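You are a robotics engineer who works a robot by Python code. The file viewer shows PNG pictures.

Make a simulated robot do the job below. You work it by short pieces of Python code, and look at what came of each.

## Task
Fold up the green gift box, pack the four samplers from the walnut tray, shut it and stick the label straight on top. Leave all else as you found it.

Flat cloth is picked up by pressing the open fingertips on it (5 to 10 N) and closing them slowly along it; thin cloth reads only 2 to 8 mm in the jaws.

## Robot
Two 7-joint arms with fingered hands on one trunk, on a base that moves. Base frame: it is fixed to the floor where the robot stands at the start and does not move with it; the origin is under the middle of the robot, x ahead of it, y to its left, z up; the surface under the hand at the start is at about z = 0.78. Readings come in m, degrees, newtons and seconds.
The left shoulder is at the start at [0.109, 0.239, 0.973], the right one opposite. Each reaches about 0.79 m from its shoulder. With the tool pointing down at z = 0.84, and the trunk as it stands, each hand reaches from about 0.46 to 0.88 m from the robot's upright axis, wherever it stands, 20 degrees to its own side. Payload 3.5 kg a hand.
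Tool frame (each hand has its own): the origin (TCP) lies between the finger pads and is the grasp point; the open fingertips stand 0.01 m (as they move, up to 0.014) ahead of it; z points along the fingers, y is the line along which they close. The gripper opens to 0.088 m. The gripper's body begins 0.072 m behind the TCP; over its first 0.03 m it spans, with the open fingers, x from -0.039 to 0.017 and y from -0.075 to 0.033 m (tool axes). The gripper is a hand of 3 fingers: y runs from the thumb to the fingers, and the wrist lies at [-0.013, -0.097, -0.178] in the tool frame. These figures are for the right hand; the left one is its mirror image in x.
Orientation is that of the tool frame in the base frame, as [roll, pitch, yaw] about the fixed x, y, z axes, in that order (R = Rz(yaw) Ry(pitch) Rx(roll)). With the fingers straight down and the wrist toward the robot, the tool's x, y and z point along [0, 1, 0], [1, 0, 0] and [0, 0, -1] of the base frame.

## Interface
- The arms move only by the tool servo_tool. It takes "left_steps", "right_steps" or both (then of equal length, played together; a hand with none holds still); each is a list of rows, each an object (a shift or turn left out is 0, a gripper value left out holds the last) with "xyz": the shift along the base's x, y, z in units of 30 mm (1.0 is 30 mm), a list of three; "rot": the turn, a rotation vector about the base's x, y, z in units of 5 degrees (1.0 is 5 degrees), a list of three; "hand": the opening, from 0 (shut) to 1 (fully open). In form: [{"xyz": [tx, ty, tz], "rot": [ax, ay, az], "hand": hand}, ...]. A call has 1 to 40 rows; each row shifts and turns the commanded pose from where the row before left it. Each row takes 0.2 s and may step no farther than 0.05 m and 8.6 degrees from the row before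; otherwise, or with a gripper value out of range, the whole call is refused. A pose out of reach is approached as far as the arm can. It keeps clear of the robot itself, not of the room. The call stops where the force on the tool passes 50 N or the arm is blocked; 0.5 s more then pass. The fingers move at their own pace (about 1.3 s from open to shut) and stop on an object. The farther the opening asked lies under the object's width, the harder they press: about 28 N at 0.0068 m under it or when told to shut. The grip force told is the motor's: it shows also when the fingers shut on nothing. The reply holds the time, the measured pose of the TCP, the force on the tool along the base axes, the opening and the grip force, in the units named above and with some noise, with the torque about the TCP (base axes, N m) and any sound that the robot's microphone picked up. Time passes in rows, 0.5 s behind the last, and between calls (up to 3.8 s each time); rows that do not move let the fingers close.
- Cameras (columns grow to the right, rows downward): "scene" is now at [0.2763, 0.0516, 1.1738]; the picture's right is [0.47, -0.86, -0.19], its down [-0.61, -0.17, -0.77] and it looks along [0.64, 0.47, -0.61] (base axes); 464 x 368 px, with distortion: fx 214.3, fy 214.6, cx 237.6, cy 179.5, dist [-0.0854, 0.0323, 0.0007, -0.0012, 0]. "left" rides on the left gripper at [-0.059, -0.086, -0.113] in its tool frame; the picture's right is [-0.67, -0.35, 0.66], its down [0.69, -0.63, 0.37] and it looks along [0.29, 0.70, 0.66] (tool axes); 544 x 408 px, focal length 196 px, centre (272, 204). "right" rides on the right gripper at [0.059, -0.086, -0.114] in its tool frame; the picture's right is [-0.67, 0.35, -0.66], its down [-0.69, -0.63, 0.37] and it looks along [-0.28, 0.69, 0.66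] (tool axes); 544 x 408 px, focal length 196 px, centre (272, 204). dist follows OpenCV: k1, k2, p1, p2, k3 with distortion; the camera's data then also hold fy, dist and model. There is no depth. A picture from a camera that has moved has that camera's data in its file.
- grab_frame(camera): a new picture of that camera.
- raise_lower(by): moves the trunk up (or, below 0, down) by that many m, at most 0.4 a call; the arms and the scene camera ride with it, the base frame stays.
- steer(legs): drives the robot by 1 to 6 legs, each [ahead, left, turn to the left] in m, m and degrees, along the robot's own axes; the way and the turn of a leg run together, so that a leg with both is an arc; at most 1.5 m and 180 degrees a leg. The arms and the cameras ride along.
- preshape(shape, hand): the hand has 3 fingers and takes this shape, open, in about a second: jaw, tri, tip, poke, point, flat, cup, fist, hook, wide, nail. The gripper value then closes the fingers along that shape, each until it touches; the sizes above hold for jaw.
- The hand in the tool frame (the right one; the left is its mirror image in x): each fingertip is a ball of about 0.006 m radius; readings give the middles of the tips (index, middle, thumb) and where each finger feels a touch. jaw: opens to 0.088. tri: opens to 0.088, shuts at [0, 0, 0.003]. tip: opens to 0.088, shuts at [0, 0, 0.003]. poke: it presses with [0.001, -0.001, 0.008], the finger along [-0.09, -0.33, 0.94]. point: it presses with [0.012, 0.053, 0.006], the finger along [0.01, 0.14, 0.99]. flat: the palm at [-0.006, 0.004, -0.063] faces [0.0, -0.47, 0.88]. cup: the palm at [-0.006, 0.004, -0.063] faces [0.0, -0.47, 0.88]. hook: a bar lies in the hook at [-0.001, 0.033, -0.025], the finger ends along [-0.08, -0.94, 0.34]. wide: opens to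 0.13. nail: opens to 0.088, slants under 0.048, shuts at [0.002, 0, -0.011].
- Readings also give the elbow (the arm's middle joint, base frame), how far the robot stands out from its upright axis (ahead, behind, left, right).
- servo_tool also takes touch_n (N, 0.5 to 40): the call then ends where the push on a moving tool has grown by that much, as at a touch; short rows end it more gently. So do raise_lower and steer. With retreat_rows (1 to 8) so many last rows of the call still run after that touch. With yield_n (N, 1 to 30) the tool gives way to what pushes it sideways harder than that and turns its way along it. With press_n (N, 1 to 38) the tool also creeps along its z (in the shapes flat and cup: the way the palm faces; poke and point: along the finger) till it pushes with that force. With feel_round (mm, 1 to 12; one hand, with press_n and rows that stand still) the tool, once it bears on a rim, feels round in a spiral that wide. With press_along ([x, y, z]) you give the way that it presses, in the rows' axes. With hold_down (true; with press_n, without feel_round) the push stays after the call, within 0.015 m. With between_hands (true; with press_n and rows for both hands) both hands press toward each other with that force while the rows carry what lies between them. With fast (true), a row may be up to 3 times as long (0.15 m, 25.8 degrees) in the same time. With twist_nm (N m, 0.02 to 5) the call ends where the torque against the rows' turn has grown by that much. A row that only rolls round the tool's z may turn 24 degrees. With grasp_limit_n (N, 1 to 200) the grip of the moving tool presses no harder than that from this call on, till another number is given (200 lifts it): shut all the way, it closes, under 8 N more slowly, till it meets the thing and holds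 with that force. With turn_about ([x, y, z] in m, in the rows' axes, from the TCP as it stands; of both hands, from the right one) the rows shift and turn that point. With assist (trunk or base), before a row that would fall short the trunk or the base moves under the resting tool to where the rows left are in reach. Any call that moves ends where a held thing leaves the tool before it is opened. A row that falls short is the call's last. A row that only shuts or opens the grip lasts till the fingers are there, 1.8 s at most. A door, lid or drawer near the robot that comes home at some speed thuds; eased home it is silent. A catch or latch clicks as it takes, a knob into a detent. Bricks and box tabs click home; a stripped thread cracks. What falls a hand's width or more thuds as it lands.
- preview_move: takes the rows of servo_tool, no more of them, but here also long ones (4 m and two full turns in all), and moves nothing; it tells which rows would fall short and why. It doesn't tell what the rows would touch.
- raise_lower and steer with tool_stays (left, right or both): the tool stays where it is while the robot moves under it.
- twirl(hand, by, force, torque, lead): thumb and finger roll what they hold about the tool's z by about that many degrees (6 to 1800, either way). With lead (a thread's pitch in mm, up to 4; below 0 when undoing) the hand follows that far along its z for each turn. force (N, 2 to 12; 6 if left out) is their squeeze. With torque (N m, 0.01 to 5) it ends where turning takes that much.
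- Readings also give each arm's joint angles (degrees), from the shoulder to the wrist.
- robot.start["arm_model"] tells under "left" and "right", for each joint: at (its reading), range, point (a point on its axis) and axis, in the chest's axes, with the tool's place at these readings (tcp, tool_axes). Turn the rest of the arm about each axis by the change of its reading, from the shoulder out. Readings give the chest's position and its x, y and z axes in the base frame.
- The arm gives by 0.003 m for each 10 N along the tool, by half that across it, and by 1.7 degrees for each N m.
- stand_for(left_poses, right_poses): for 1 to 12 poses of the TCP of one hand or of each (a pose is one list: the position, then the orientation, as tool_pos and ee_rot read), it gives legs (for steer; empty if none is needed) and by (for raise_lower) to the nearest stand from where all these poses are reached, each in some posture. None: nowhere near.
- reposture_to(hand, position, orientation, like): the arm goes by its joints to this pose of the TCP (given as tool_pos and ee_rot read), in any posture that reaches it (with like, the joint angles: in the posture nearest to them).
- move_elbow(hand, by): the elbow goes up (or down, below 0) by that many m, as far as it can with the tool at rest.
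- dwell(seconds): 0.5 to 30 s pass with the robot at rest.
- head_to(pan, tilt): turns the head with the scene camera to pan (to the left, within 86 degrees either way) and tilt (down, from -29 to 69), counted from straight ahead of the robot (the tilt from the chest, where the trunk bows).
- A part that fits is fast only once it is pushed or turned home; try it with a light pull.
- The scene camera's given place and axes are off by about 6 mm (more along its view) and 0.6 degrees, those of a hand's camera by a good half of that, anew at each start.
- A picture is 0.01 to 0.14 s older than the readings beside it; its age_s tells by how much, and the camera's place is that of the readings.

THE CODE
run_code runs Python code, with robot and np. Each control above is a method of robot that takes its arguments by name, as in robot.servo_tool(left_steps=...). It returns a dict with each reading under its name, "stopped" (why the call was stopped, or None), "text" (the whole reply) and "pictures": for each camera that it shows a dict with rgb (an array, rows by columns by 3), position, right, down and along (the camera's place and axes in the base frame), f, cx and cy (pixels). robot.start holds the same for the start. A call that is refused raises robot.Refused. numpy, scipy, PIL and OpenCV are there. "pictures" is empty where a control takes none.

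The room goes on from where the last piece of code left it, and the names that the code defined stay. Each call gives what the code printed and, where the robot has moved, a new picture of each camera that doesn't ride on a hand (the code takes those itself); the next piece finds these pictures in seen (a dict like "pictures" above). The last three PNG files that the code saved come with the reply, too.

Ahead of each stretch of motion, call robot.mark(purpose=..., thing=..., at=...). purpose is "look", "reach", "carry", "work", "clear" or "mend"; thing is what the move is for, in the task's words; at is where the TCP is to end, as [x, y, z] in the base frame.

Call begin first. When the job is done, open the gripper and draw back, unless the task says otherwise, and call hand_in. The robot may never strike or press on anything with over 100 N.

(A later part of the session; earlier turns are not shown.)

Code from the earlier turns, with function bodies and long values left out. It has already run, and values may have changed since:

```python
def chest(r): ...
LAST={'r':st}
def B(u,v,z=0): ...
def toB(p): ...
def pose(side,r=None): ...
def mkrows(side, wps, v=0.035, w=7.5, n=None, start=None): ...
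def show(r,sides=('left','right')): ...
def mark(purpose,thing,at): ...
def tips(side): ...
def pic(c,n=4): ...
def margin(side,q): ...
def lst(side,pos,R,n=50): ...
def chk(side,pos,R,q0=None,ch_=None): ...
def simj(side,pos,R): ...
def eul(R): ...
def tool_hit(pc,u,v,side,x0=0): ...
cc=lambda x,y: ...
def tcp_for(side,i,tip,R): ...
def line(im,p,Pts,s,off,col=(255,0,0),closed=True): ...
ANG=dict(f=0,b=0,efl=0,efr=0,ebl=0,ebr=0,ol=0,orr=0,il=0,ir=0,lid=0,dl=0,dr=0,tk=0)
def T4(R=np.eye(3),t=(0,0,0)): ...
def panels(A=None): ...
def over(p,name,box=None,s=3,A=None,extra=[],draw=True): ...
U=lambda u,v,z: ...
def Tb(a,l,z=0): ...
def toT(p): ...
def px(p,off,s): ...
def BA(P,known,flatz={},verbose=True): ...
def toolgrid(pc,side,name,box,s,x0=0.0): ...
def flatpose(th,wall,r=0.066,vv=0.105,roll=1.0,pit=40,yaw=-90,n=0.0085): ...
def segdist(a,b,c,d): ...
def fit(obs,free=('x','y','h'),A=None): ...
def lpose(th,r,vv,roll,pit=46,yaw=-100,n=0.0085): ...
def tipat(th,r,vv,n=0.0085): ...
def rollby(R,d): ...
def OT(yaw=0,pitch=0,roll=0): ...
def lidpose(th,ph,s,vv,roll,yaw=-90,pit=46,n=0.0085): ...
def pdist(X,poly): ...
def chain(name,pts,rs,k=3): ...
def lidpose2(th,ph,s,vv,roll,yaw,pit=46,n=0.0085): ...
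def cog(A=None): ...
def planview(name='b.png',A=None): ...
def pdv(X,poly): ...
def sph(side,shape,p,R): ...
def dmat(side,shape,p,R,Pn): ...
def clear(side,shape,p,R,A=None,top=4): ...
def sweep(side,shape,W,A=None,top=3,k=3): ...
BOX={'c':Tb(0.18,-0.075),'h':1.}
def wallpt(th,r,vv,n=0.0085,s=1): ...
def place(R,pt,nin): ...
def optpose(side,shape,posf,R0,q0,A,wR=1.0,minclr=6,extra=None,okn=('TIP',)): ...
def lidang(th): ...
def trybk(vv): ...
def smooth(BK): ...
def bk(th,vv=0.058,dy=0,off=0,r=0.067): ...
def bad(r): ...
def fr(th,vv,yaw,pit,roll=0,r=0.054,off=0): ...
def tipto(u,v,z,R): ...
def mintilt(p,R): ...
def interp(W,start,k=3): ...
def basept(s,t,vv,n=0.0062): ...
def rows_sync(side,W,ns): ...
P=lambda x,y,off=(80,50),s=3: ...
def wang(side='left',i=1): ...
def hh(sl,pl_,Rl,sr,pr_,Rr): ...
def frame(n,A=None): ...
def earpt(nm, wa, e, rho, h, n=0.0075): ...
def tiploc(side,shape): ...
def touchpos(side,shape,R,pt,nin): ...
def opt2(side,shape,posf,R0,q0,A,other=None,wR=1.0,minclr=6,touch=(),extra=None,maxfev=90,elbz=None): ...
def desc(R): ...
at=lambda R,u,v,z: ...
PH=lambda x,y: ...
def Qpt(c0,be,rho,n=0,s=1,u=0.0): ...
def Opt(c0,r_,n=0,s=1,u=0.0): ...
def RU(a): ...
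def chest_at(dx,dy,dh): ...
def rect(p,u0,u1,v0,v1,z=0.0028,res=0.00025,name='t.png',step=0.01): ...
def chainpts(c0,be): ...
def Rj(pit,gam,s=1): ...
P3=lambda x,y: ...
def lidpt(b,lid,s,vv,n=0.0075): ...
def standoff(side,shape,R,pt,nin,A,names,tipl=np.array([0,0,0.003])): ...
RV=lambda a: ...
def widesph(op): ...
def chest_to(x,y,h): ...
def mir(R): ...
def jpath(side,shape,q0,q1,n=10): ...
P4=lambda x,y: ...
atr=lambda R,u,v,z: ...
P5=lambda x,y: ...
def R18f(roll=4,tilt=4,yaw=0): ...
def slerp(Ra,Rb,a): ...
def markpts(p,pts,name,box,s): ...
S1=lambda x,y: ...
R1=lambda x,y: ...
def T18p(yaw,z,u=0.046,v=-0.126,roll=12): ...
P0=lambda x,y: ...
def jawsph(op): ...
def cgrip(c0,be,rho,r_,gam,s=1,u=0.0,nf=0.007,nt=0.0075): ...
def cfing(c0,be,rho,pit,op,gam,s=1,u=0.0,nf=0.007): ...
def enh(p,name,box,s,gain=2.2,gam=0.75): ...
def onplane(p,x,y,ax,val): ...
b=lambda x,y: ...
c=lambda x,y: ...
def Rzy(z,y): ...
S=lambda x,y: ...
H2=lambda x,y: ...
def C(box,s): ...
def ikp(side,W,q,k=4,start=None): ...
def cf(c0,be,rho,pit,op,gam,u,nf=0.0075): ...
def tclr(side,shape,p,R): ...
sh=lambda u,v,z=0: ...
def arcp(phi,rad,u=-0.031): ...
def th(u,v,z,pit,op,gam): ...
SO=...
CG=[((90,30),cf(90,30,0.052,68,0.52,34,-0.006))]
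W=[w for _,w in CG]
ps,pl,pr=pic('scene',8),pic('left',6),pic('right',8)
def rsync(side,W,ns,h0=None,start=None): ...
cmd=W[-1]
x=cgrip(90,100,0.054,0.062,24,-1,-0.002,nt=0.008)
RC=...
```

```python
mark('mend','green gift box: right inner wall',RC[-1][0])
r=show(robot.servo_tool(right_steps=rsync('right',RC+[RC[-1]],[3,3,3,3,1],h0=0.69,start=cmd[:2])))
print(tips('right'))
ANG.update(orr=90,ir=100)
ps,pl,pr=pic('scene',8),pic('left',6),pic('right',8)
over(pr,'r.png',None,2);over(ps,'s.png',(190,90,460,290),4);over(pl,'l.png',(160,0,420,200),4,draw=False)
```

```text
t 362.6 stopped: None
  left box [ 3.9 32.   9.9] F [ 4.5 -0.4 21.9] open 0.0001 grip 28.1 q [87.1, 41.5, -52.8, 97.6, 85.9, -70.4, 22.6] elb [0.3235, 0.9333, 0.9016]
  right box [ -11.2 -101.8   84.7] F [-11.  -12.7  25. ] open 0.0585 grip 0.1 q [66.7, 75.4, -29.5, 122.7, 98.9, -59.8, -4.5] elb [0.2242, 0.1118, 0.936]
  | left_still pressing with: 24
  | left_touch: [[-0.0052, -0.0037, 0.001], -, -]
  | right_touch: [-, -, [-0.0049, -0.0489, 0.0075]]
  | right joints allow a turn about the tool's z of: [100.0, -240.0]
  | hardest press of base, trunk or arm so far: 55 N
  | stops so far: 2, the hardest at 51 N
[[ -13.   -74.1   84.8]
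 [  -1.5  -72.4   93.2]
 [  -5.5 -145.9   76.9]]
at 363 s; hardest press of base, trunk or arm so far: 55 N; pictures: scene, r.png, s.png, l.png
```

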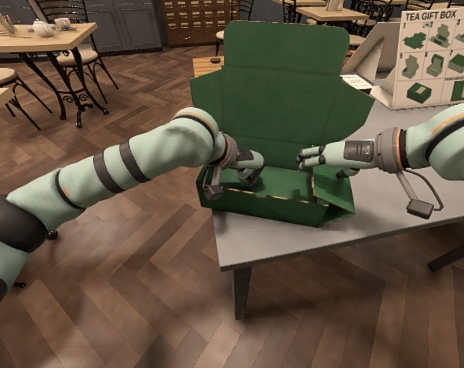

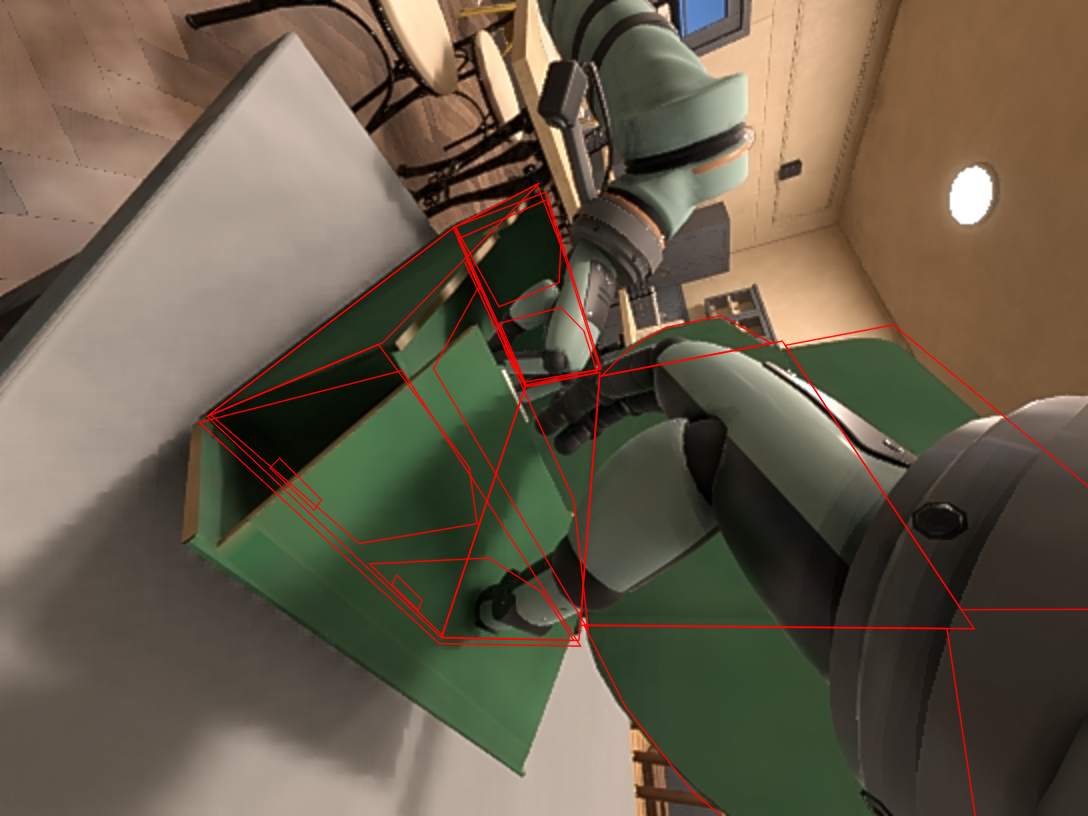

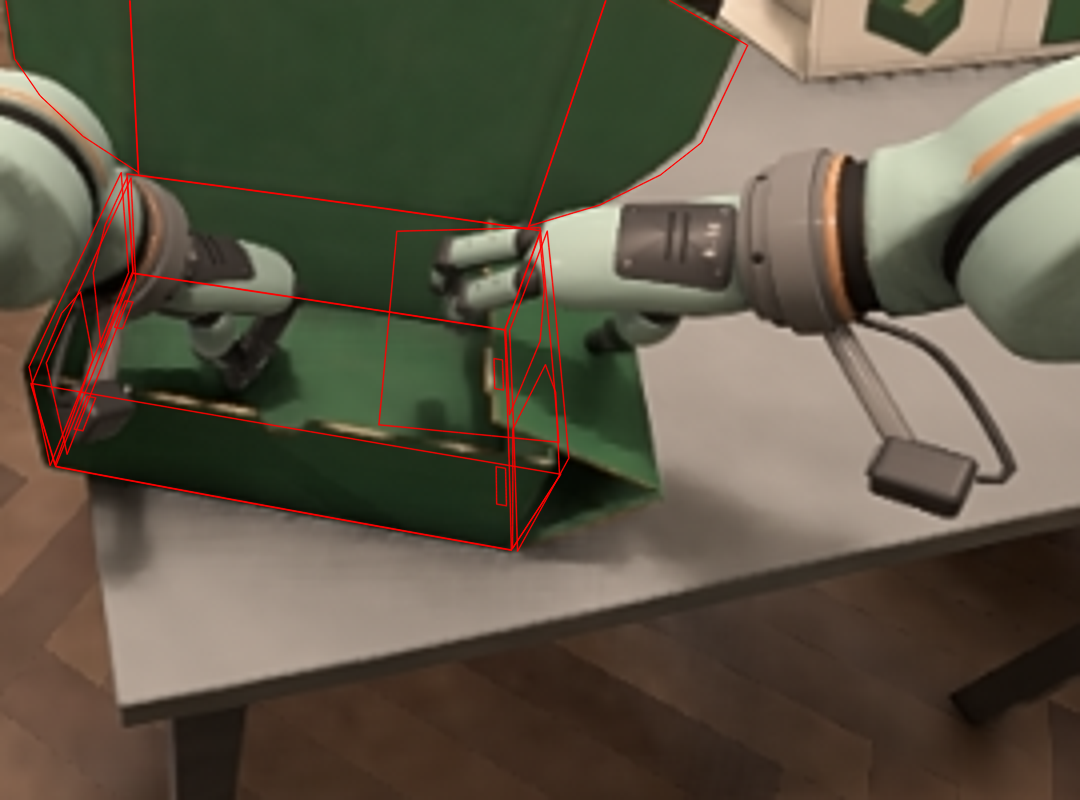

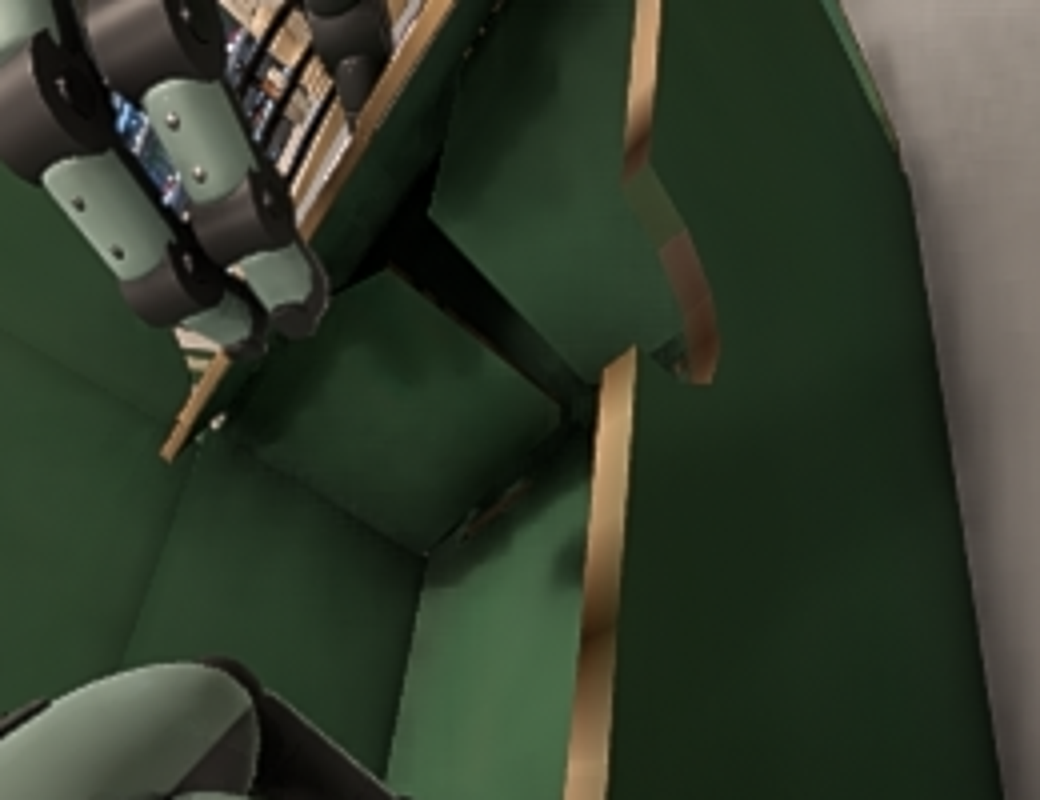

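```python
RO=[(B(-0.008,-0.112,0.112),Rj(14,24,-1),0.62),(B(-0.008,-0.150,0.158),Rj(20,26,-1),0.5),(B(-0.006,-0.200,0.150),Rj(36,28,-1),0.55),(B(-0.003,-0.214,0.106),Rj(53,30,-1),0.78)]
A0=dict(orr=50,ir=62)
for w in RO: print(np.round(toB(w[0])*1000),clear('right',w[2],w[0],w[1],A0,3),tclr('right',w[2],w[0],w[1]))
mark('mend','green gift box: right side wall',RO[-1][0])
r=show(robot.servo_tool(right_steps=rsync('right',RO,[4,4,3,4],h0=0.66,start=RC[-1][:2])))
print(tips('right'))
ANG.update(A0)
ps,pl,pr=pic('scene',8),pic('left',6),pic('right',8)
over(pr,'r.png',None,2);over(ps,'s.png',(190,90,460,290),4);over(pl,'l.png',(160,0,420,200),4,draw=False)
```

```text
[  -8. -112.  112.] thb1-ir:-8 thb2-ir:-1 thb0-ir:-0 thbTIP-table:95
[  -8. -150.  158.] thbTIP-ir:25 idxTIP-ir:25 midTIP-ir:28 thbTIP-table:140
[  -6. -200.  150.] idxTIP-ir:31 idx0-ir:35 midTIP-ir:38 thbTIP-table:124
[  -3. -214.  106.] idxTIP-ir:31 idx0-ir:35 midTIP-ir:38 thbTIP-table:66
t 366.6 stopped: None
  left box [ 4.2 32.   9.7] F [ 2.6 -2.1 24.2] open 0.0001 grip 27.8 q [87.3, 41.8, -52.7, 98.5, 85.9, -70.7, 23.4] elb [0.3257, 0.9373, 0.8998]
  right box [  -5.3 -214.6  107.5] F [ 0.4 -0.4 -0.6] open 0.0708 grip 0.0 q [19.0, 54.4, 20.1, 118.0, 134.3, -49.1, -55.2] elb [0.0805, 0.1156, 0.7868]
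  | left_still pressing with: 24
  | left_touch: [[-0.0052, -0.0038, 0.001], -, -]
  | right joints allow a turn about the tool's z of: [30.0, -220.0]
  | hardest press of base, trunk or arm so far: 55 N
  | stops so far: 2, the hardest at 51 N
[[  -7.6 -185.   135.7]
 [   4.  -191.6  140.5]
 [  -3.7 -237.9   73.6]]
at 367 s; hardest press of base, trunk or arm so far: 55 N; pictures: scene, r.png, s.png, l.png
```

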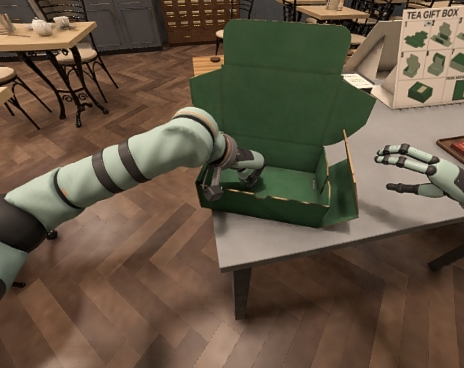

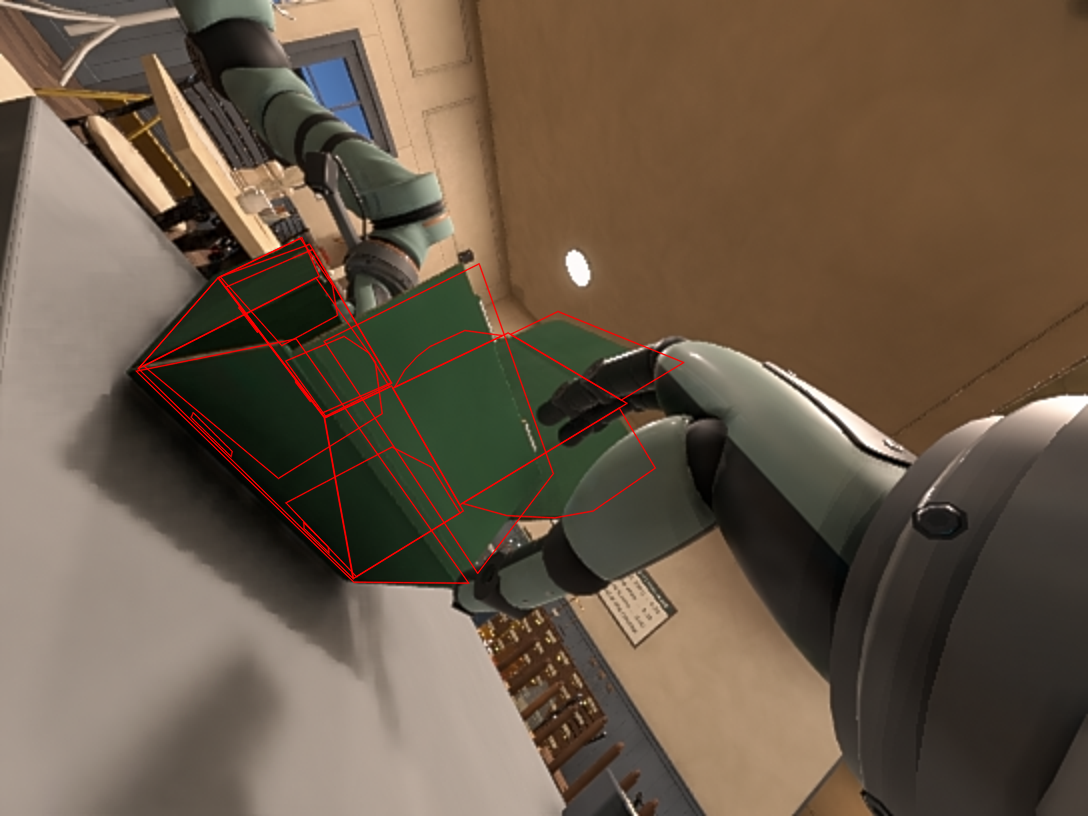

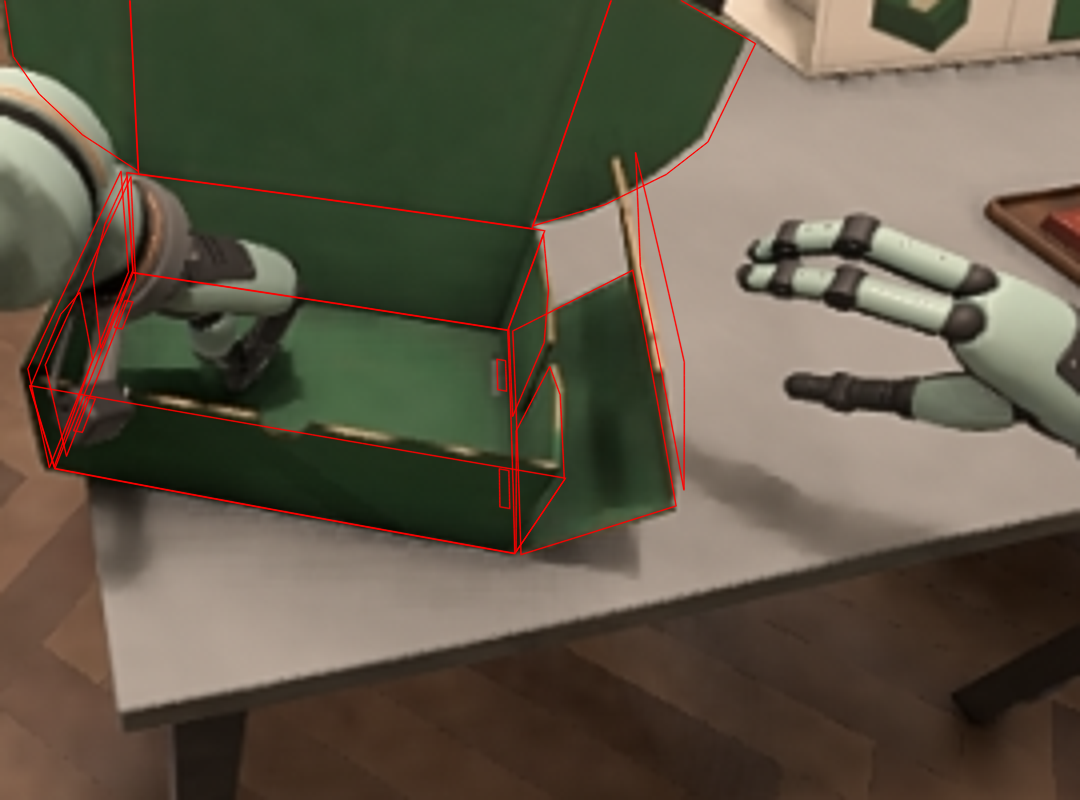

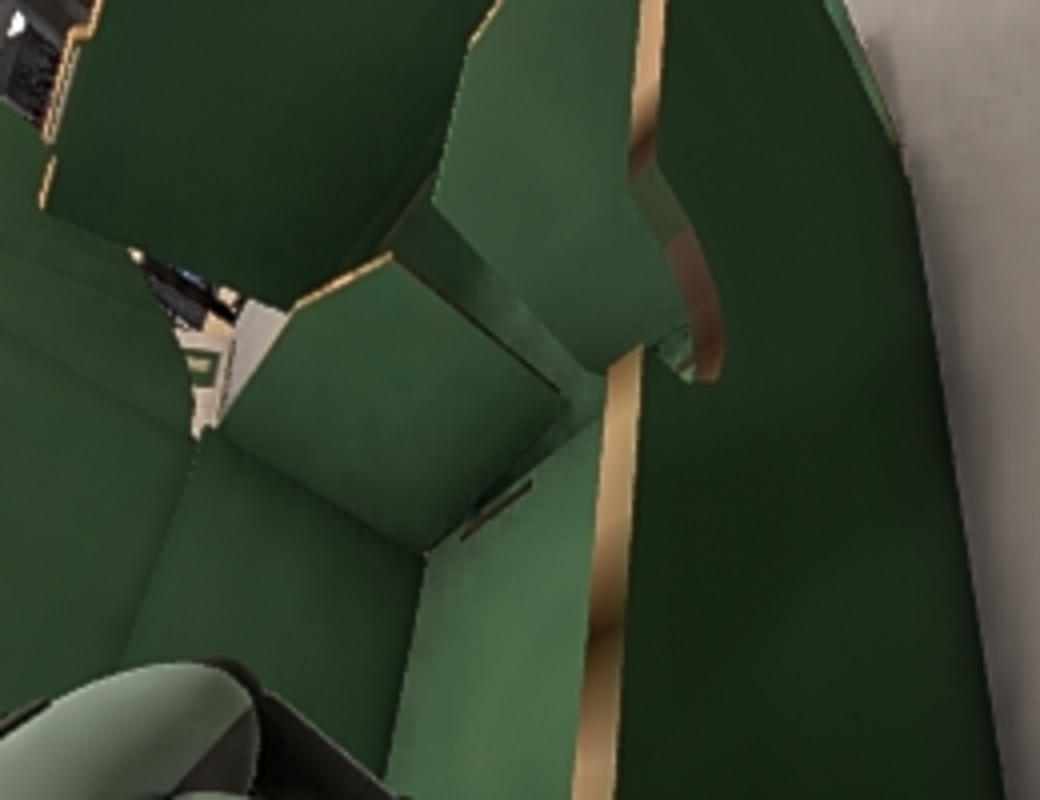

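```python
Sc=C((190,90),4)
obs=[(ps,*Sc(22,370),'ol',1),(ps,*Sc(47,467),'ol',0),(ps,*Sc(513,554),'base',0),(ps,*Sc(558,467),'f',1),(ps,*Sc(677,510),'or',1),(ps,*Sc(615,157),'ir',2),(ps,*Sc(660,371),'ir',1),(ps,*Sc(700,140),'dr',3),(ps,*Sc(505,332),'base',3),
(pr,*H2(133,372),'or',0),(pr,*H2(283,342),'or',1),(pr,*H2(463,264),'ir',1),(pr,*H2(353,582),'or',3),(pr,*H2(217,277),'ol',0),(pr,*H2(303,236),'ol',1)]
fit(obs,('x','y','h','orr','ir','f','b'))
ch_=chest(LAST['r'])
CG=[((51,69),cf(51,69,0.056,62,0.8,30,-0.002,0.007))]
for c_,b_,rho,r_,g_ in [(63,74,0.056,0.060,28),(76,81,0.056,0.060,27),(88,92,0.056,0.060,25)]:
    x=cgrip(c_,b_,rho,r_,g_,-1,-0.002); CG.append(((c_,b_),x[:3])); print(round(x[3]),round(x[2],2))
for (c_,b_),w in CG: print(c_,b_,np.round(toB(w[0])*1000),'thumb',np.round(toB(w[0]+w[1]@[0,-(0.044*w[2]+0.006),0.002])*1000),clear('right',w[2],w[0],w[1],dict(orr=c_,ir=b_),5),tclr('right',w[2],w[0],w[1]))
q=ikp('right',[w[:2] for _,w in CG],np.array(LAST['r']['right_joint angles']))
```

```text
{'x': 497.3, 'y': 552.2, 'h': -11.4, 'orr': 47.0, 'ir': 71.2, 'f': 88.9, 'b': 88.1} res [0.5 0.5 0.3 1.  0.2 1.2 0.5 0.9 0.6 2.1 1.5 0.9 1.6 1.3 3.6]
63 0.75
44 0.74
24 0.71
51 69 [  -5. -169.   86.] thumb [  -4. -187.   49.] idxTIP-ir:-3 idx0-ir:1 midTIP-ir:4 mid0-ir:8 idx1-ir:9 thbTIP-table:42
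63 74 [  -5. -138.   87.] thumb [  -4. -155.   52.] idxTIP-ir:-3 thbTIP-or:1 idx0-ir:2 thb0-or:3 midTIP-ir:3 wrist-table:35
76 81 [  -5. -117.   86.] thumb [  -4. -143.   58.] idxTIP-ir:-3 thbTIP-or:1 idx0-ir:2 thb0-or:3 midTIP-ir:3 thbTIP-table:51
88 92 [ -5. -97.  78.] thumb [  -4. -131.   62.] idxTIP-ir:-3 thbTIP-or:1 thb0-or:2 idx0-ir:2 midTIP-ir:3 thbTIP-table:55
    right [  -5. -169.   86.] [ 22  42  12 118 130 -44 -61] e0.000 elb [-0.33 -0.42 -0.04] wr [-0.06 -0.41  0.08]
    right [  -5. -138.   87.] [ 26  42   7 118 126 -40 -60] e0.000 elb [-0.31 -0.42 -0.04] wr [-0.05 -0.39  0.08]
    right [  -5. -117.   86.] [ 34  62  -5 122 108 -34 -39] e0.000 elb [-0.28 -0.48  0.04] wr [-0.03 -0.37  0.14]
    right [ -5. -97.  78.] [ 55  73 -22 122  97 -47 -14] e0.000 elb [-0.23 -0.49  0.12] wr [-0.01 -0.32  0.19]
at 367 s; hardest press of base, trunk or arm so far: 55 N; pictures: none, as the robot has not moved
```

```python
W=[w for _,w in CG]
mark('work','green gift box: right side wall',W[-1][0])
r=show(robot.servo_tool(right_steps=rsync('right',W,[4,4,4,4])))
print(tips('right'))
ANG.update(orr=88,ir=92)
ps,pl,pr=pic('scene',8),pic('left',6),pic('right',8)
over(pr,'r.png',None,2);over(ps,'s.png',(190,90,460,290),4)
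CG2=[]
for c_,b_,rho,r_,g_ in [(90,106,0.054,0.059,24),(91,120,0.051,0.056,22),(91,135,0.05,0.05,21),(91,150,0.054,0.042,20)]:
    x=cgrip(c_,b_,rho,r_,g_,-1,-0.002); CG2.append(((c_,b_),x[:3])); print(c_,b_,np.round(toB(x[0])*1000),round(x[3]),round(x[2],2),clear('right',x[2],x[0],x[1],dict(orr=c_,ir=b_),6),hh(0.0,*pose('left'),x[2],x[0],x[1]))
```

```text
t 370.9 stopped: None
  left box [ 5.5 30.7  9.6] F [ 0.7 -2.4 23.4] open 0.0001 grip 28.0 q [87.2, 41.7, -52.8, 98.4, 85.8, -70.6, 23.3] elb [0.3215, 0.9363, 0.8985]
  right box [ -4.8 -97.1  76.4] F [ 0.4 -2.   1.5] open 0.0554 grip 1.0 q [53.5, 72.4, -20.6, 122.9, 96.6, -46.8, -14.3] elb [0.202, 0.1062, 0.8971]
  | left_still pressing with: 24
  | left_touch: [[-0.0051, -0.0035, -0.0003], -, -]
  | right_touch: [[0.0076, 0.0322, 0.0086], -, [0.0003, -0.0287, 0.0049]]
  | right joints allow a turn about the tool's z of: [140.0, -240.0]
  | hardest press of base, trunk or arm so far: 55 N
  | stops so far: 2, the hardest at 51 N
[[  -8.2  -65.9   85.4]
 [   4.7  -67.8   90.7]
 [  -1.8 -127.1   60.7]]
90 106 [ -5. -95.  70.] 13 0.64 idxTIP-ir:-2 thbTIP-or:1 thb0-or:1 idx0-ir:2 midTIP-ir:3 thb1-or:3 idxroot~idx0:53
91 120 [ -5. -97.  62.] 5 0.56 idxTIP-ir:-2 thbTIP-or:1 thb0-or:1 thb1-or:2 midTIP-ir:2 idx0-ir:3 idxroot~mid1:53
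91 135 [  -5. -100.   54.] -1 0.48 idxTIP-ir:-1 thbTIP-or:0 thb0-or:1 thb1-or:2 midTIP-ir:2 thb0-efr:3 idxroot~mid2:55
91 150 [  -5. -104.   43.] -8 0.4 idxTIP-ir:-1 thb1-or:-0 thb2-or:0 thbTIP-or:0 thb0-or:1 midTIP-ir:2 idxroot~mid2:56
at 371 s; hardest press of base, trunk or arm so far: 55 N; pictures: scene, r.png, s.png
```

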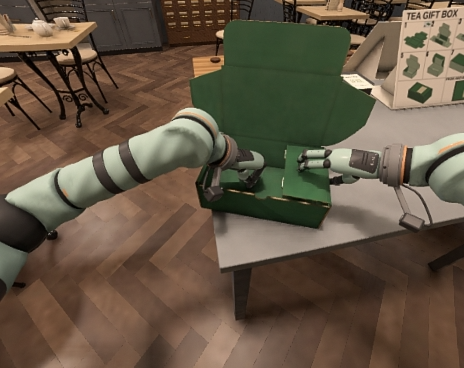

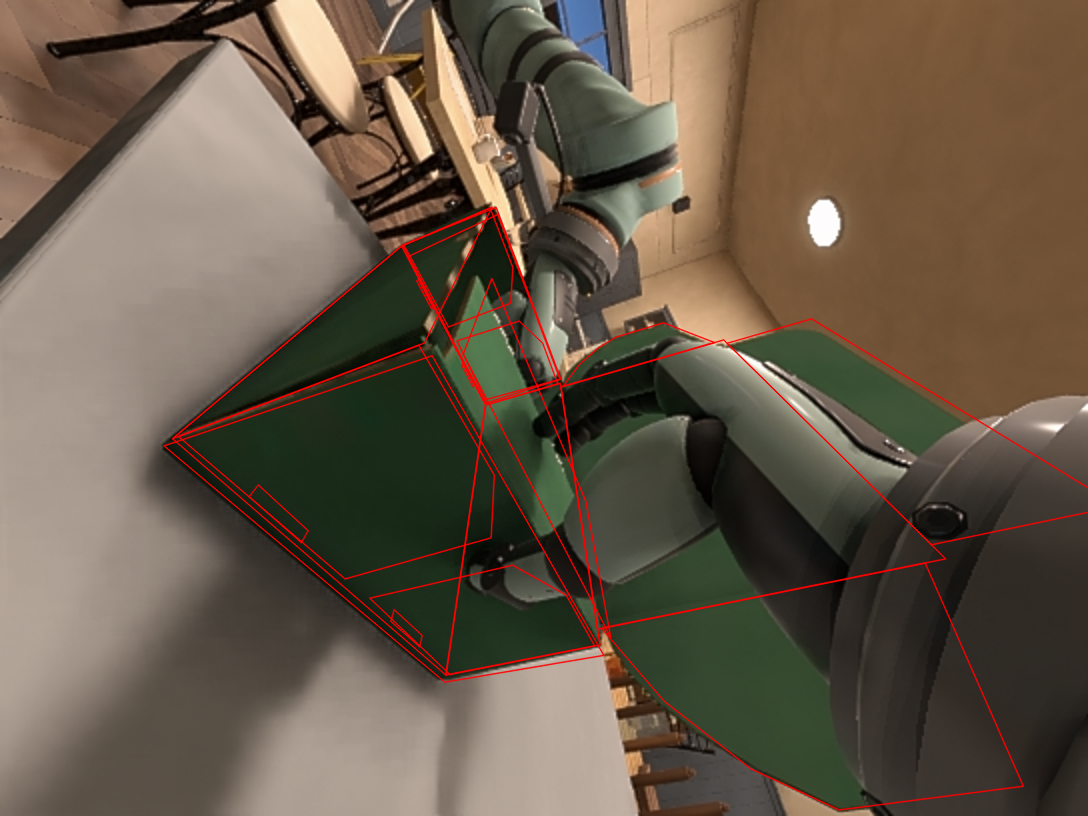

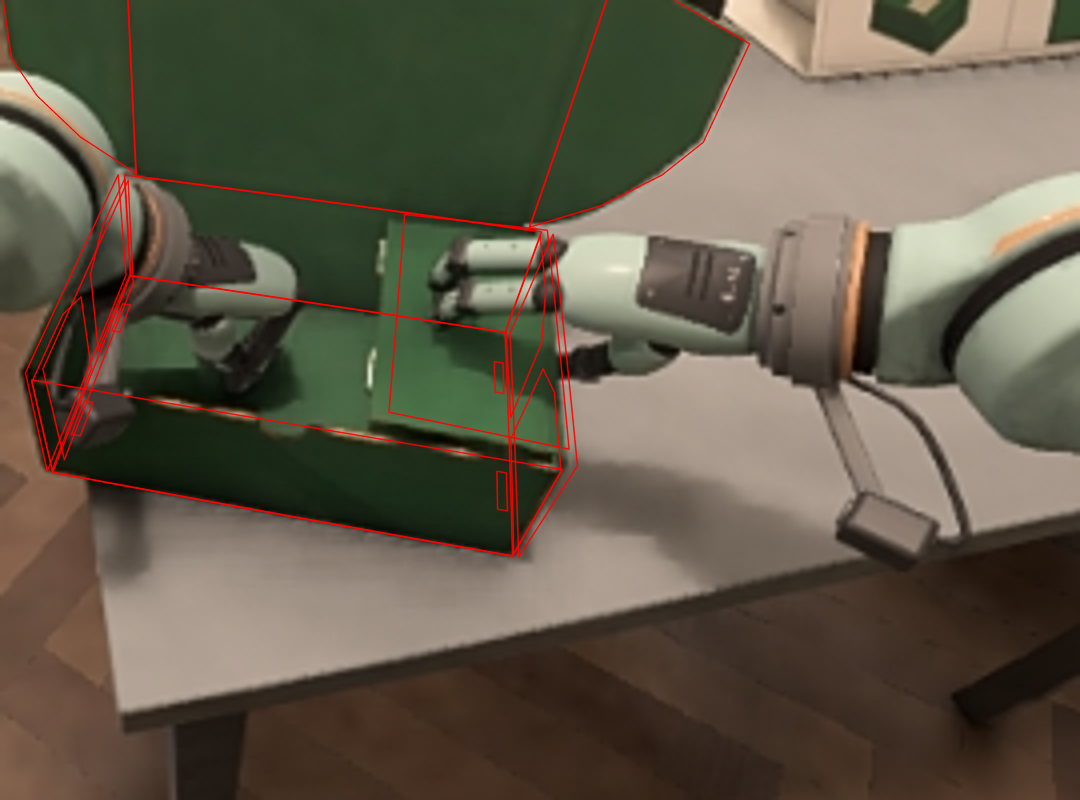

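```python
W=[w for _,w in CG2]
Wf=[(B(-0.002,-0.1085,0.029),Rj(-5,19,-1),0.29),(B(-0.002,-0.113,0.0225),Rj(-1,18,-1),0.16),(B(-0.002,-0.116,0.0215),Rj(0,18,-1),0.0)]
for w,b_ in zip(Wf,(162,174,180)): print(clear('right',max(w[2],0.07),w[0],w[1],dict(orr=91,ir=b_),7))
mark('work','green gift box: right inner wall',Wf[-1][0])
r=show(robot.servo_tool(right_steps=rsync('right',W,[3,3,3,3],h0=0.71),touch_n=14))
print(tips('right'))
if not r['stopped']:
    r=show(robot.servo_tool(right_steps=rsync('right',Wf+[Wf[-1]],[3,3,2,4],h0=0.4),grasp_limit_n=200))
    print(tips('right'))
ANG.update(orr=90,ir=180)
ps,pl,pr=pic('scene',8),pic('left',6),pic('right',8)
over(pr,'r.png',None,2,draw=False);over(ps,'s.png',(190,90,460,290),4,draw=False);over(pl,'l.png',(160,0,420,200),4,draw=False)
```

```text
idxTIP-ir:-2 thbTIP-or:-0 midTIP-ir:0 thb0-or:1 thb2-or:1 idx0-ir:2 thb1-or:3
thbTIP-or:-2 palm-ir:0 thb0-or:1 idxTIP-ir:1 midTIP-ir:2 thbTIP-efr:3 thb0-efr:4
thbTIP-or:-3 palm-ir:-1 thb0-or:0 midTIP-ir:1 palm-or:1 idxTIP-ir:1 thbTIP-efr:2
t 373.8 stopped: None
  left box [ 5.5 30.7  9.6] F [ 1.5 -2.5 24.1] open 0.0001 grip 28.3 q [87.2, 41.7, -52.8, 98.4, 85.8, -70.6, 23.3] elb [0.3215, 0.9363, 0.8985]
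  right box [  -4.8 -103.8   43.9] F [ 0.4 -1.3  3.2] open 0.0333 grip 8.1 q [80.8, 69.1, -44.0, 116.8, 104.6, -82.3, 2.9] elb [0.267, 0.1479, 0.9478]
  | left_still pressing with: 24
  | left_touch: [[-0.0055, -0.0055, 0.0002], -, -]
  | right_touch: [[0.0063, 0.0181, 0.005], -, [-0.0004, -0.0169, 0.0015]]
  | right joints allow a turn about the tool's z of: [90.0, -240.0]
  | hardest press of base, trunk or arm so far: 55 N
  | stops so far: 2, the hardest at 51 N
[[  -8.3  -83.9   36.7]
 [   4.8  -80.9   41.5]
 [  -4.1 -126.3   45.9]]
t 376.7 stopped: None
  left box [ 5.  31.2  9.8] F [ 4.4 -4.8 22.7] open 0.0001 grip 27.9 q [87.1, 41.4, -52.8, 97.9, 85.8, -70.4, 22.9] elb [0.3246, 0.9384, 0.8999]
  right box [  -2.3 -112.1   32.2] F [-0.8  5.6 27.6] open 0.0237 grip 28.4 q [70.9, 71.8, -37.9, 116.9, 103.3, -70.6, -4.8] elb [0.2413, 0.1295, 0.9302]
  | left_mean force: [4.28, -5.18, 22.94]
  | left_still pressing with: 24
  | left_touch: [[-0.0055, -0.0046, 0.0015], -, -]
  | right_mean force: [-1.05, 4.93, 26.69]
  | right_touch: [[0.0067, 0.0151, 0.003], [-0.0081, 0.015, 0.0047], [-0.0004, -0.0094, 0.0005]]
  | right joints allow a turn about the tool's z of: [100.0, -240.0]
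  | hardest press of base, trunk or arm so far: 55 N
  | stops so far: 2, the hardest at 51 N
[[  -6.8  -94.2   28.6]
 [   6.4  -94.3   33.4]
 [  -0.6 -124.9   31.5]]
at 377 s; hardest press of base, trunk or arm so far: 55 N; pictures: scene, r.png, s.png, l.png
```

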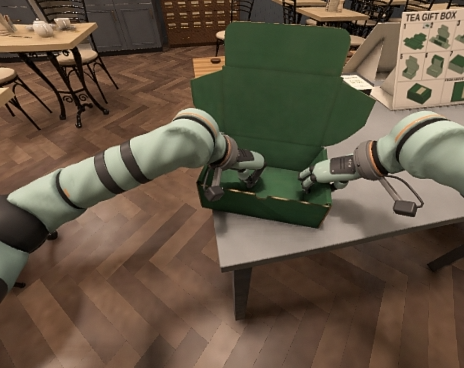

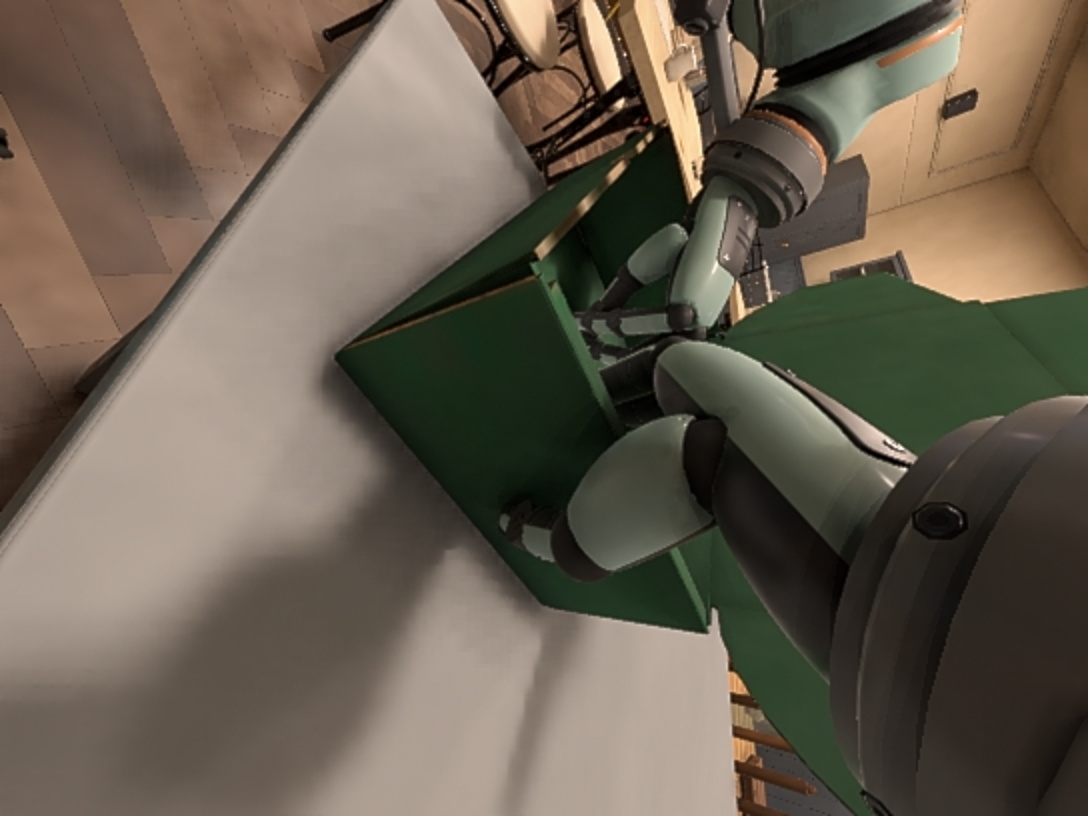

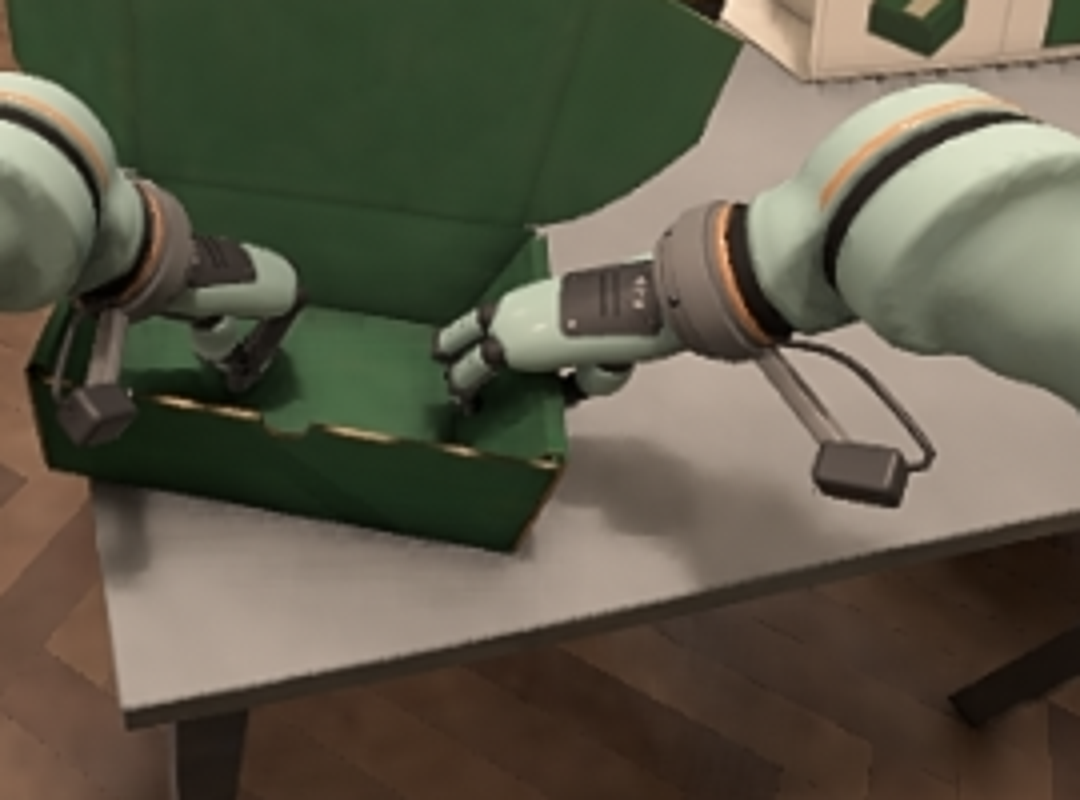

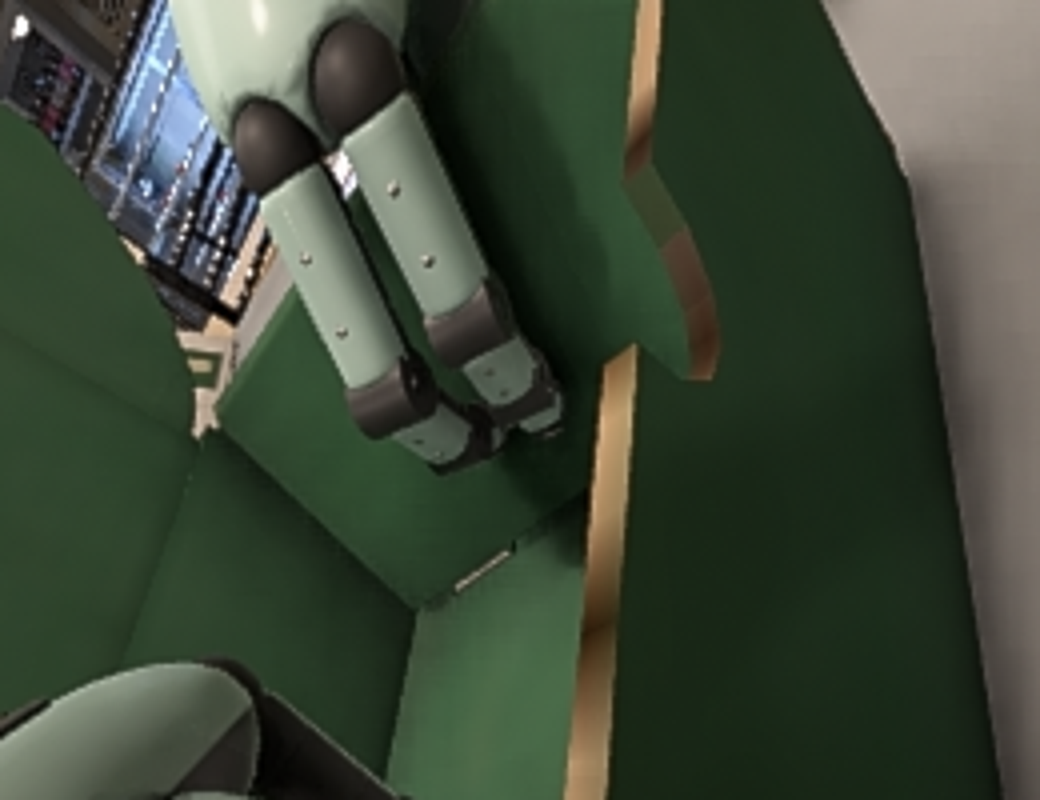

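```python
p0,R0=pose('right')
mark('work','green gift box: right inner wall',p0+[0,0,0.002])
rows=[{'xyz':[0,0,0.003/0.03],'hand':0.0}]*3+[{'xyz':[0,0,0],'hand':0.0}]*6
r=show(robot.servo_tool(right_steps=rows,press_n=3,press_along=[0,0,1]))
print(tips('right'))
pl=pic('left',6);over(pl,'l.png',(160,0,420,200),4,draw=False)
```

```text
t 378.6 stopped: None
  left box [ 6.1 31.  10.2] F [ 0.5 -0.2 22.8] open 0.0001 grip 28.0 q [87.3, 41.8, -52.8, 98.6, 85.8, -70.8, 23.5] elb [0.323, 0.935, 0.9004]
  right box [   0.7 -114.4   42.5] F [-1.3 -1.9 -3.9] open 0.0096 grip 27.8 q [73.0, 72.7, -38.0, 116.9, 105.7, -72.6, -4.1] elb [0.2422, 0.1269, 0.9393]
  | left_mean force: [0.18, -0.86, 23.32]
  | left_still pressing with: 24
  | left_touch: [[-0.0044, -0.0049, -0.0012], -, -]
  | right_mean force: [-0.68, -1.49, -2.76]
  | right_touch: [[0.0046, 0.0063, 0.003], [-0.0085, 0.0059, 0.0015], [0.0008, -0.0044, 0.0006]]
  | right joints allow a turn about the tool's z of: [100.0, -240.0]
  | hardest press of base, trunk or arm so far: 55 N
  | stops so far: 2, the hardest at 51 N
[[  -3.  -105.    37.3]
 [  10.1 -104.5   42.9]
 [   0.3 -121.3   42.3]]
at 379 s; hardest press of base, trunk or arm so far: 55 N; pictures: scene, l.png
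```

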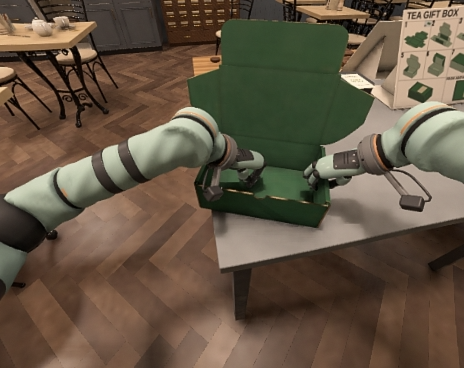

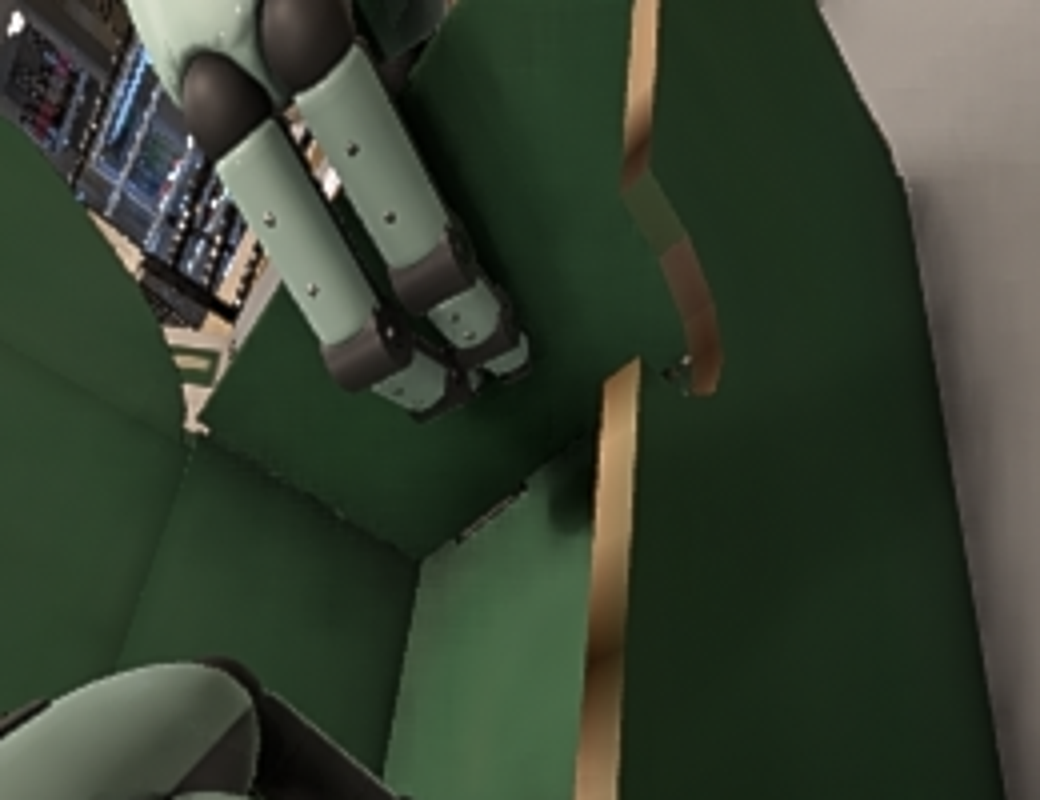

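```python
p0,R0=pose('right')
W=[(p0-[0,0,0.004],R0,0.17),(B(-0.001,-0.1145,0.0185),Rj(0,18,-1),0.17),(B(-0.001,-0.1145,0.0185),Rj(0,18,-1),0.0)]
mark('work','green gift box: right inner wall tabs',W[-1][0])
r=show(robot.servo_tool(right_steps=rsync('right',W+[W[-1]],[2,5,1,4],h0=0.17)))
print(tips('right'))
pl=pic('left',6);over(pl,'l.png',(160,0,420,200),4,draw=False);pr=pic('right',6);over(pr,'r.png',(200,100,400,330),5,draw=False)
```

```text
t 381.6 stopped: None
  left box [ 6.1 31.1  9.7] F [ 1.6 -1.7 23.9] open 0.0001 grip 27.9 q [87.2, 41.7, -52.8, 98.3, 85.8, -70.6, 23.2] elb [0.3203, 0.9358, 0.9015]
  right box [  -2.7 -113.9   18.7] F [-0.4  0.1  0.5] open 0.0101 grip 27.8 q [69.9, 71.9, -38.3, 117.2, 102.7, -70.3, -5.9] elb [0.2385, 0.1258, 0.929]
  | left_mean force: [1.27, -2.11, 24.51]
  | left_still pressing with: 24
  | left_touch: [[-0.005, -0.0055, 0.0], -, -]
  | right_mean force: [-0.47, -0.4, -0.16]
  | right_touch: [[0.0043, 0.0057, 0.0021], [-0.0108, 0.0059, 0.0018], [0.0, -0.0033, 0.0009]]
  | right joints allow a turn about the tool's z of: [100.0, -240.0]
  | heard: click, click
  | hardest press of base, trunk or arm so far: 55 N
  | stops so far: 2, the hardest at 51 N
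[[  -6.1 -105.4   15.2]
 [   7.5 -105.1   19.5]
 [  -2.3 -120.2   18.3]]
at 382 s; hardest press of base, trunk or arm so far: 55 N; pictures: scene, l.png, r.png
```

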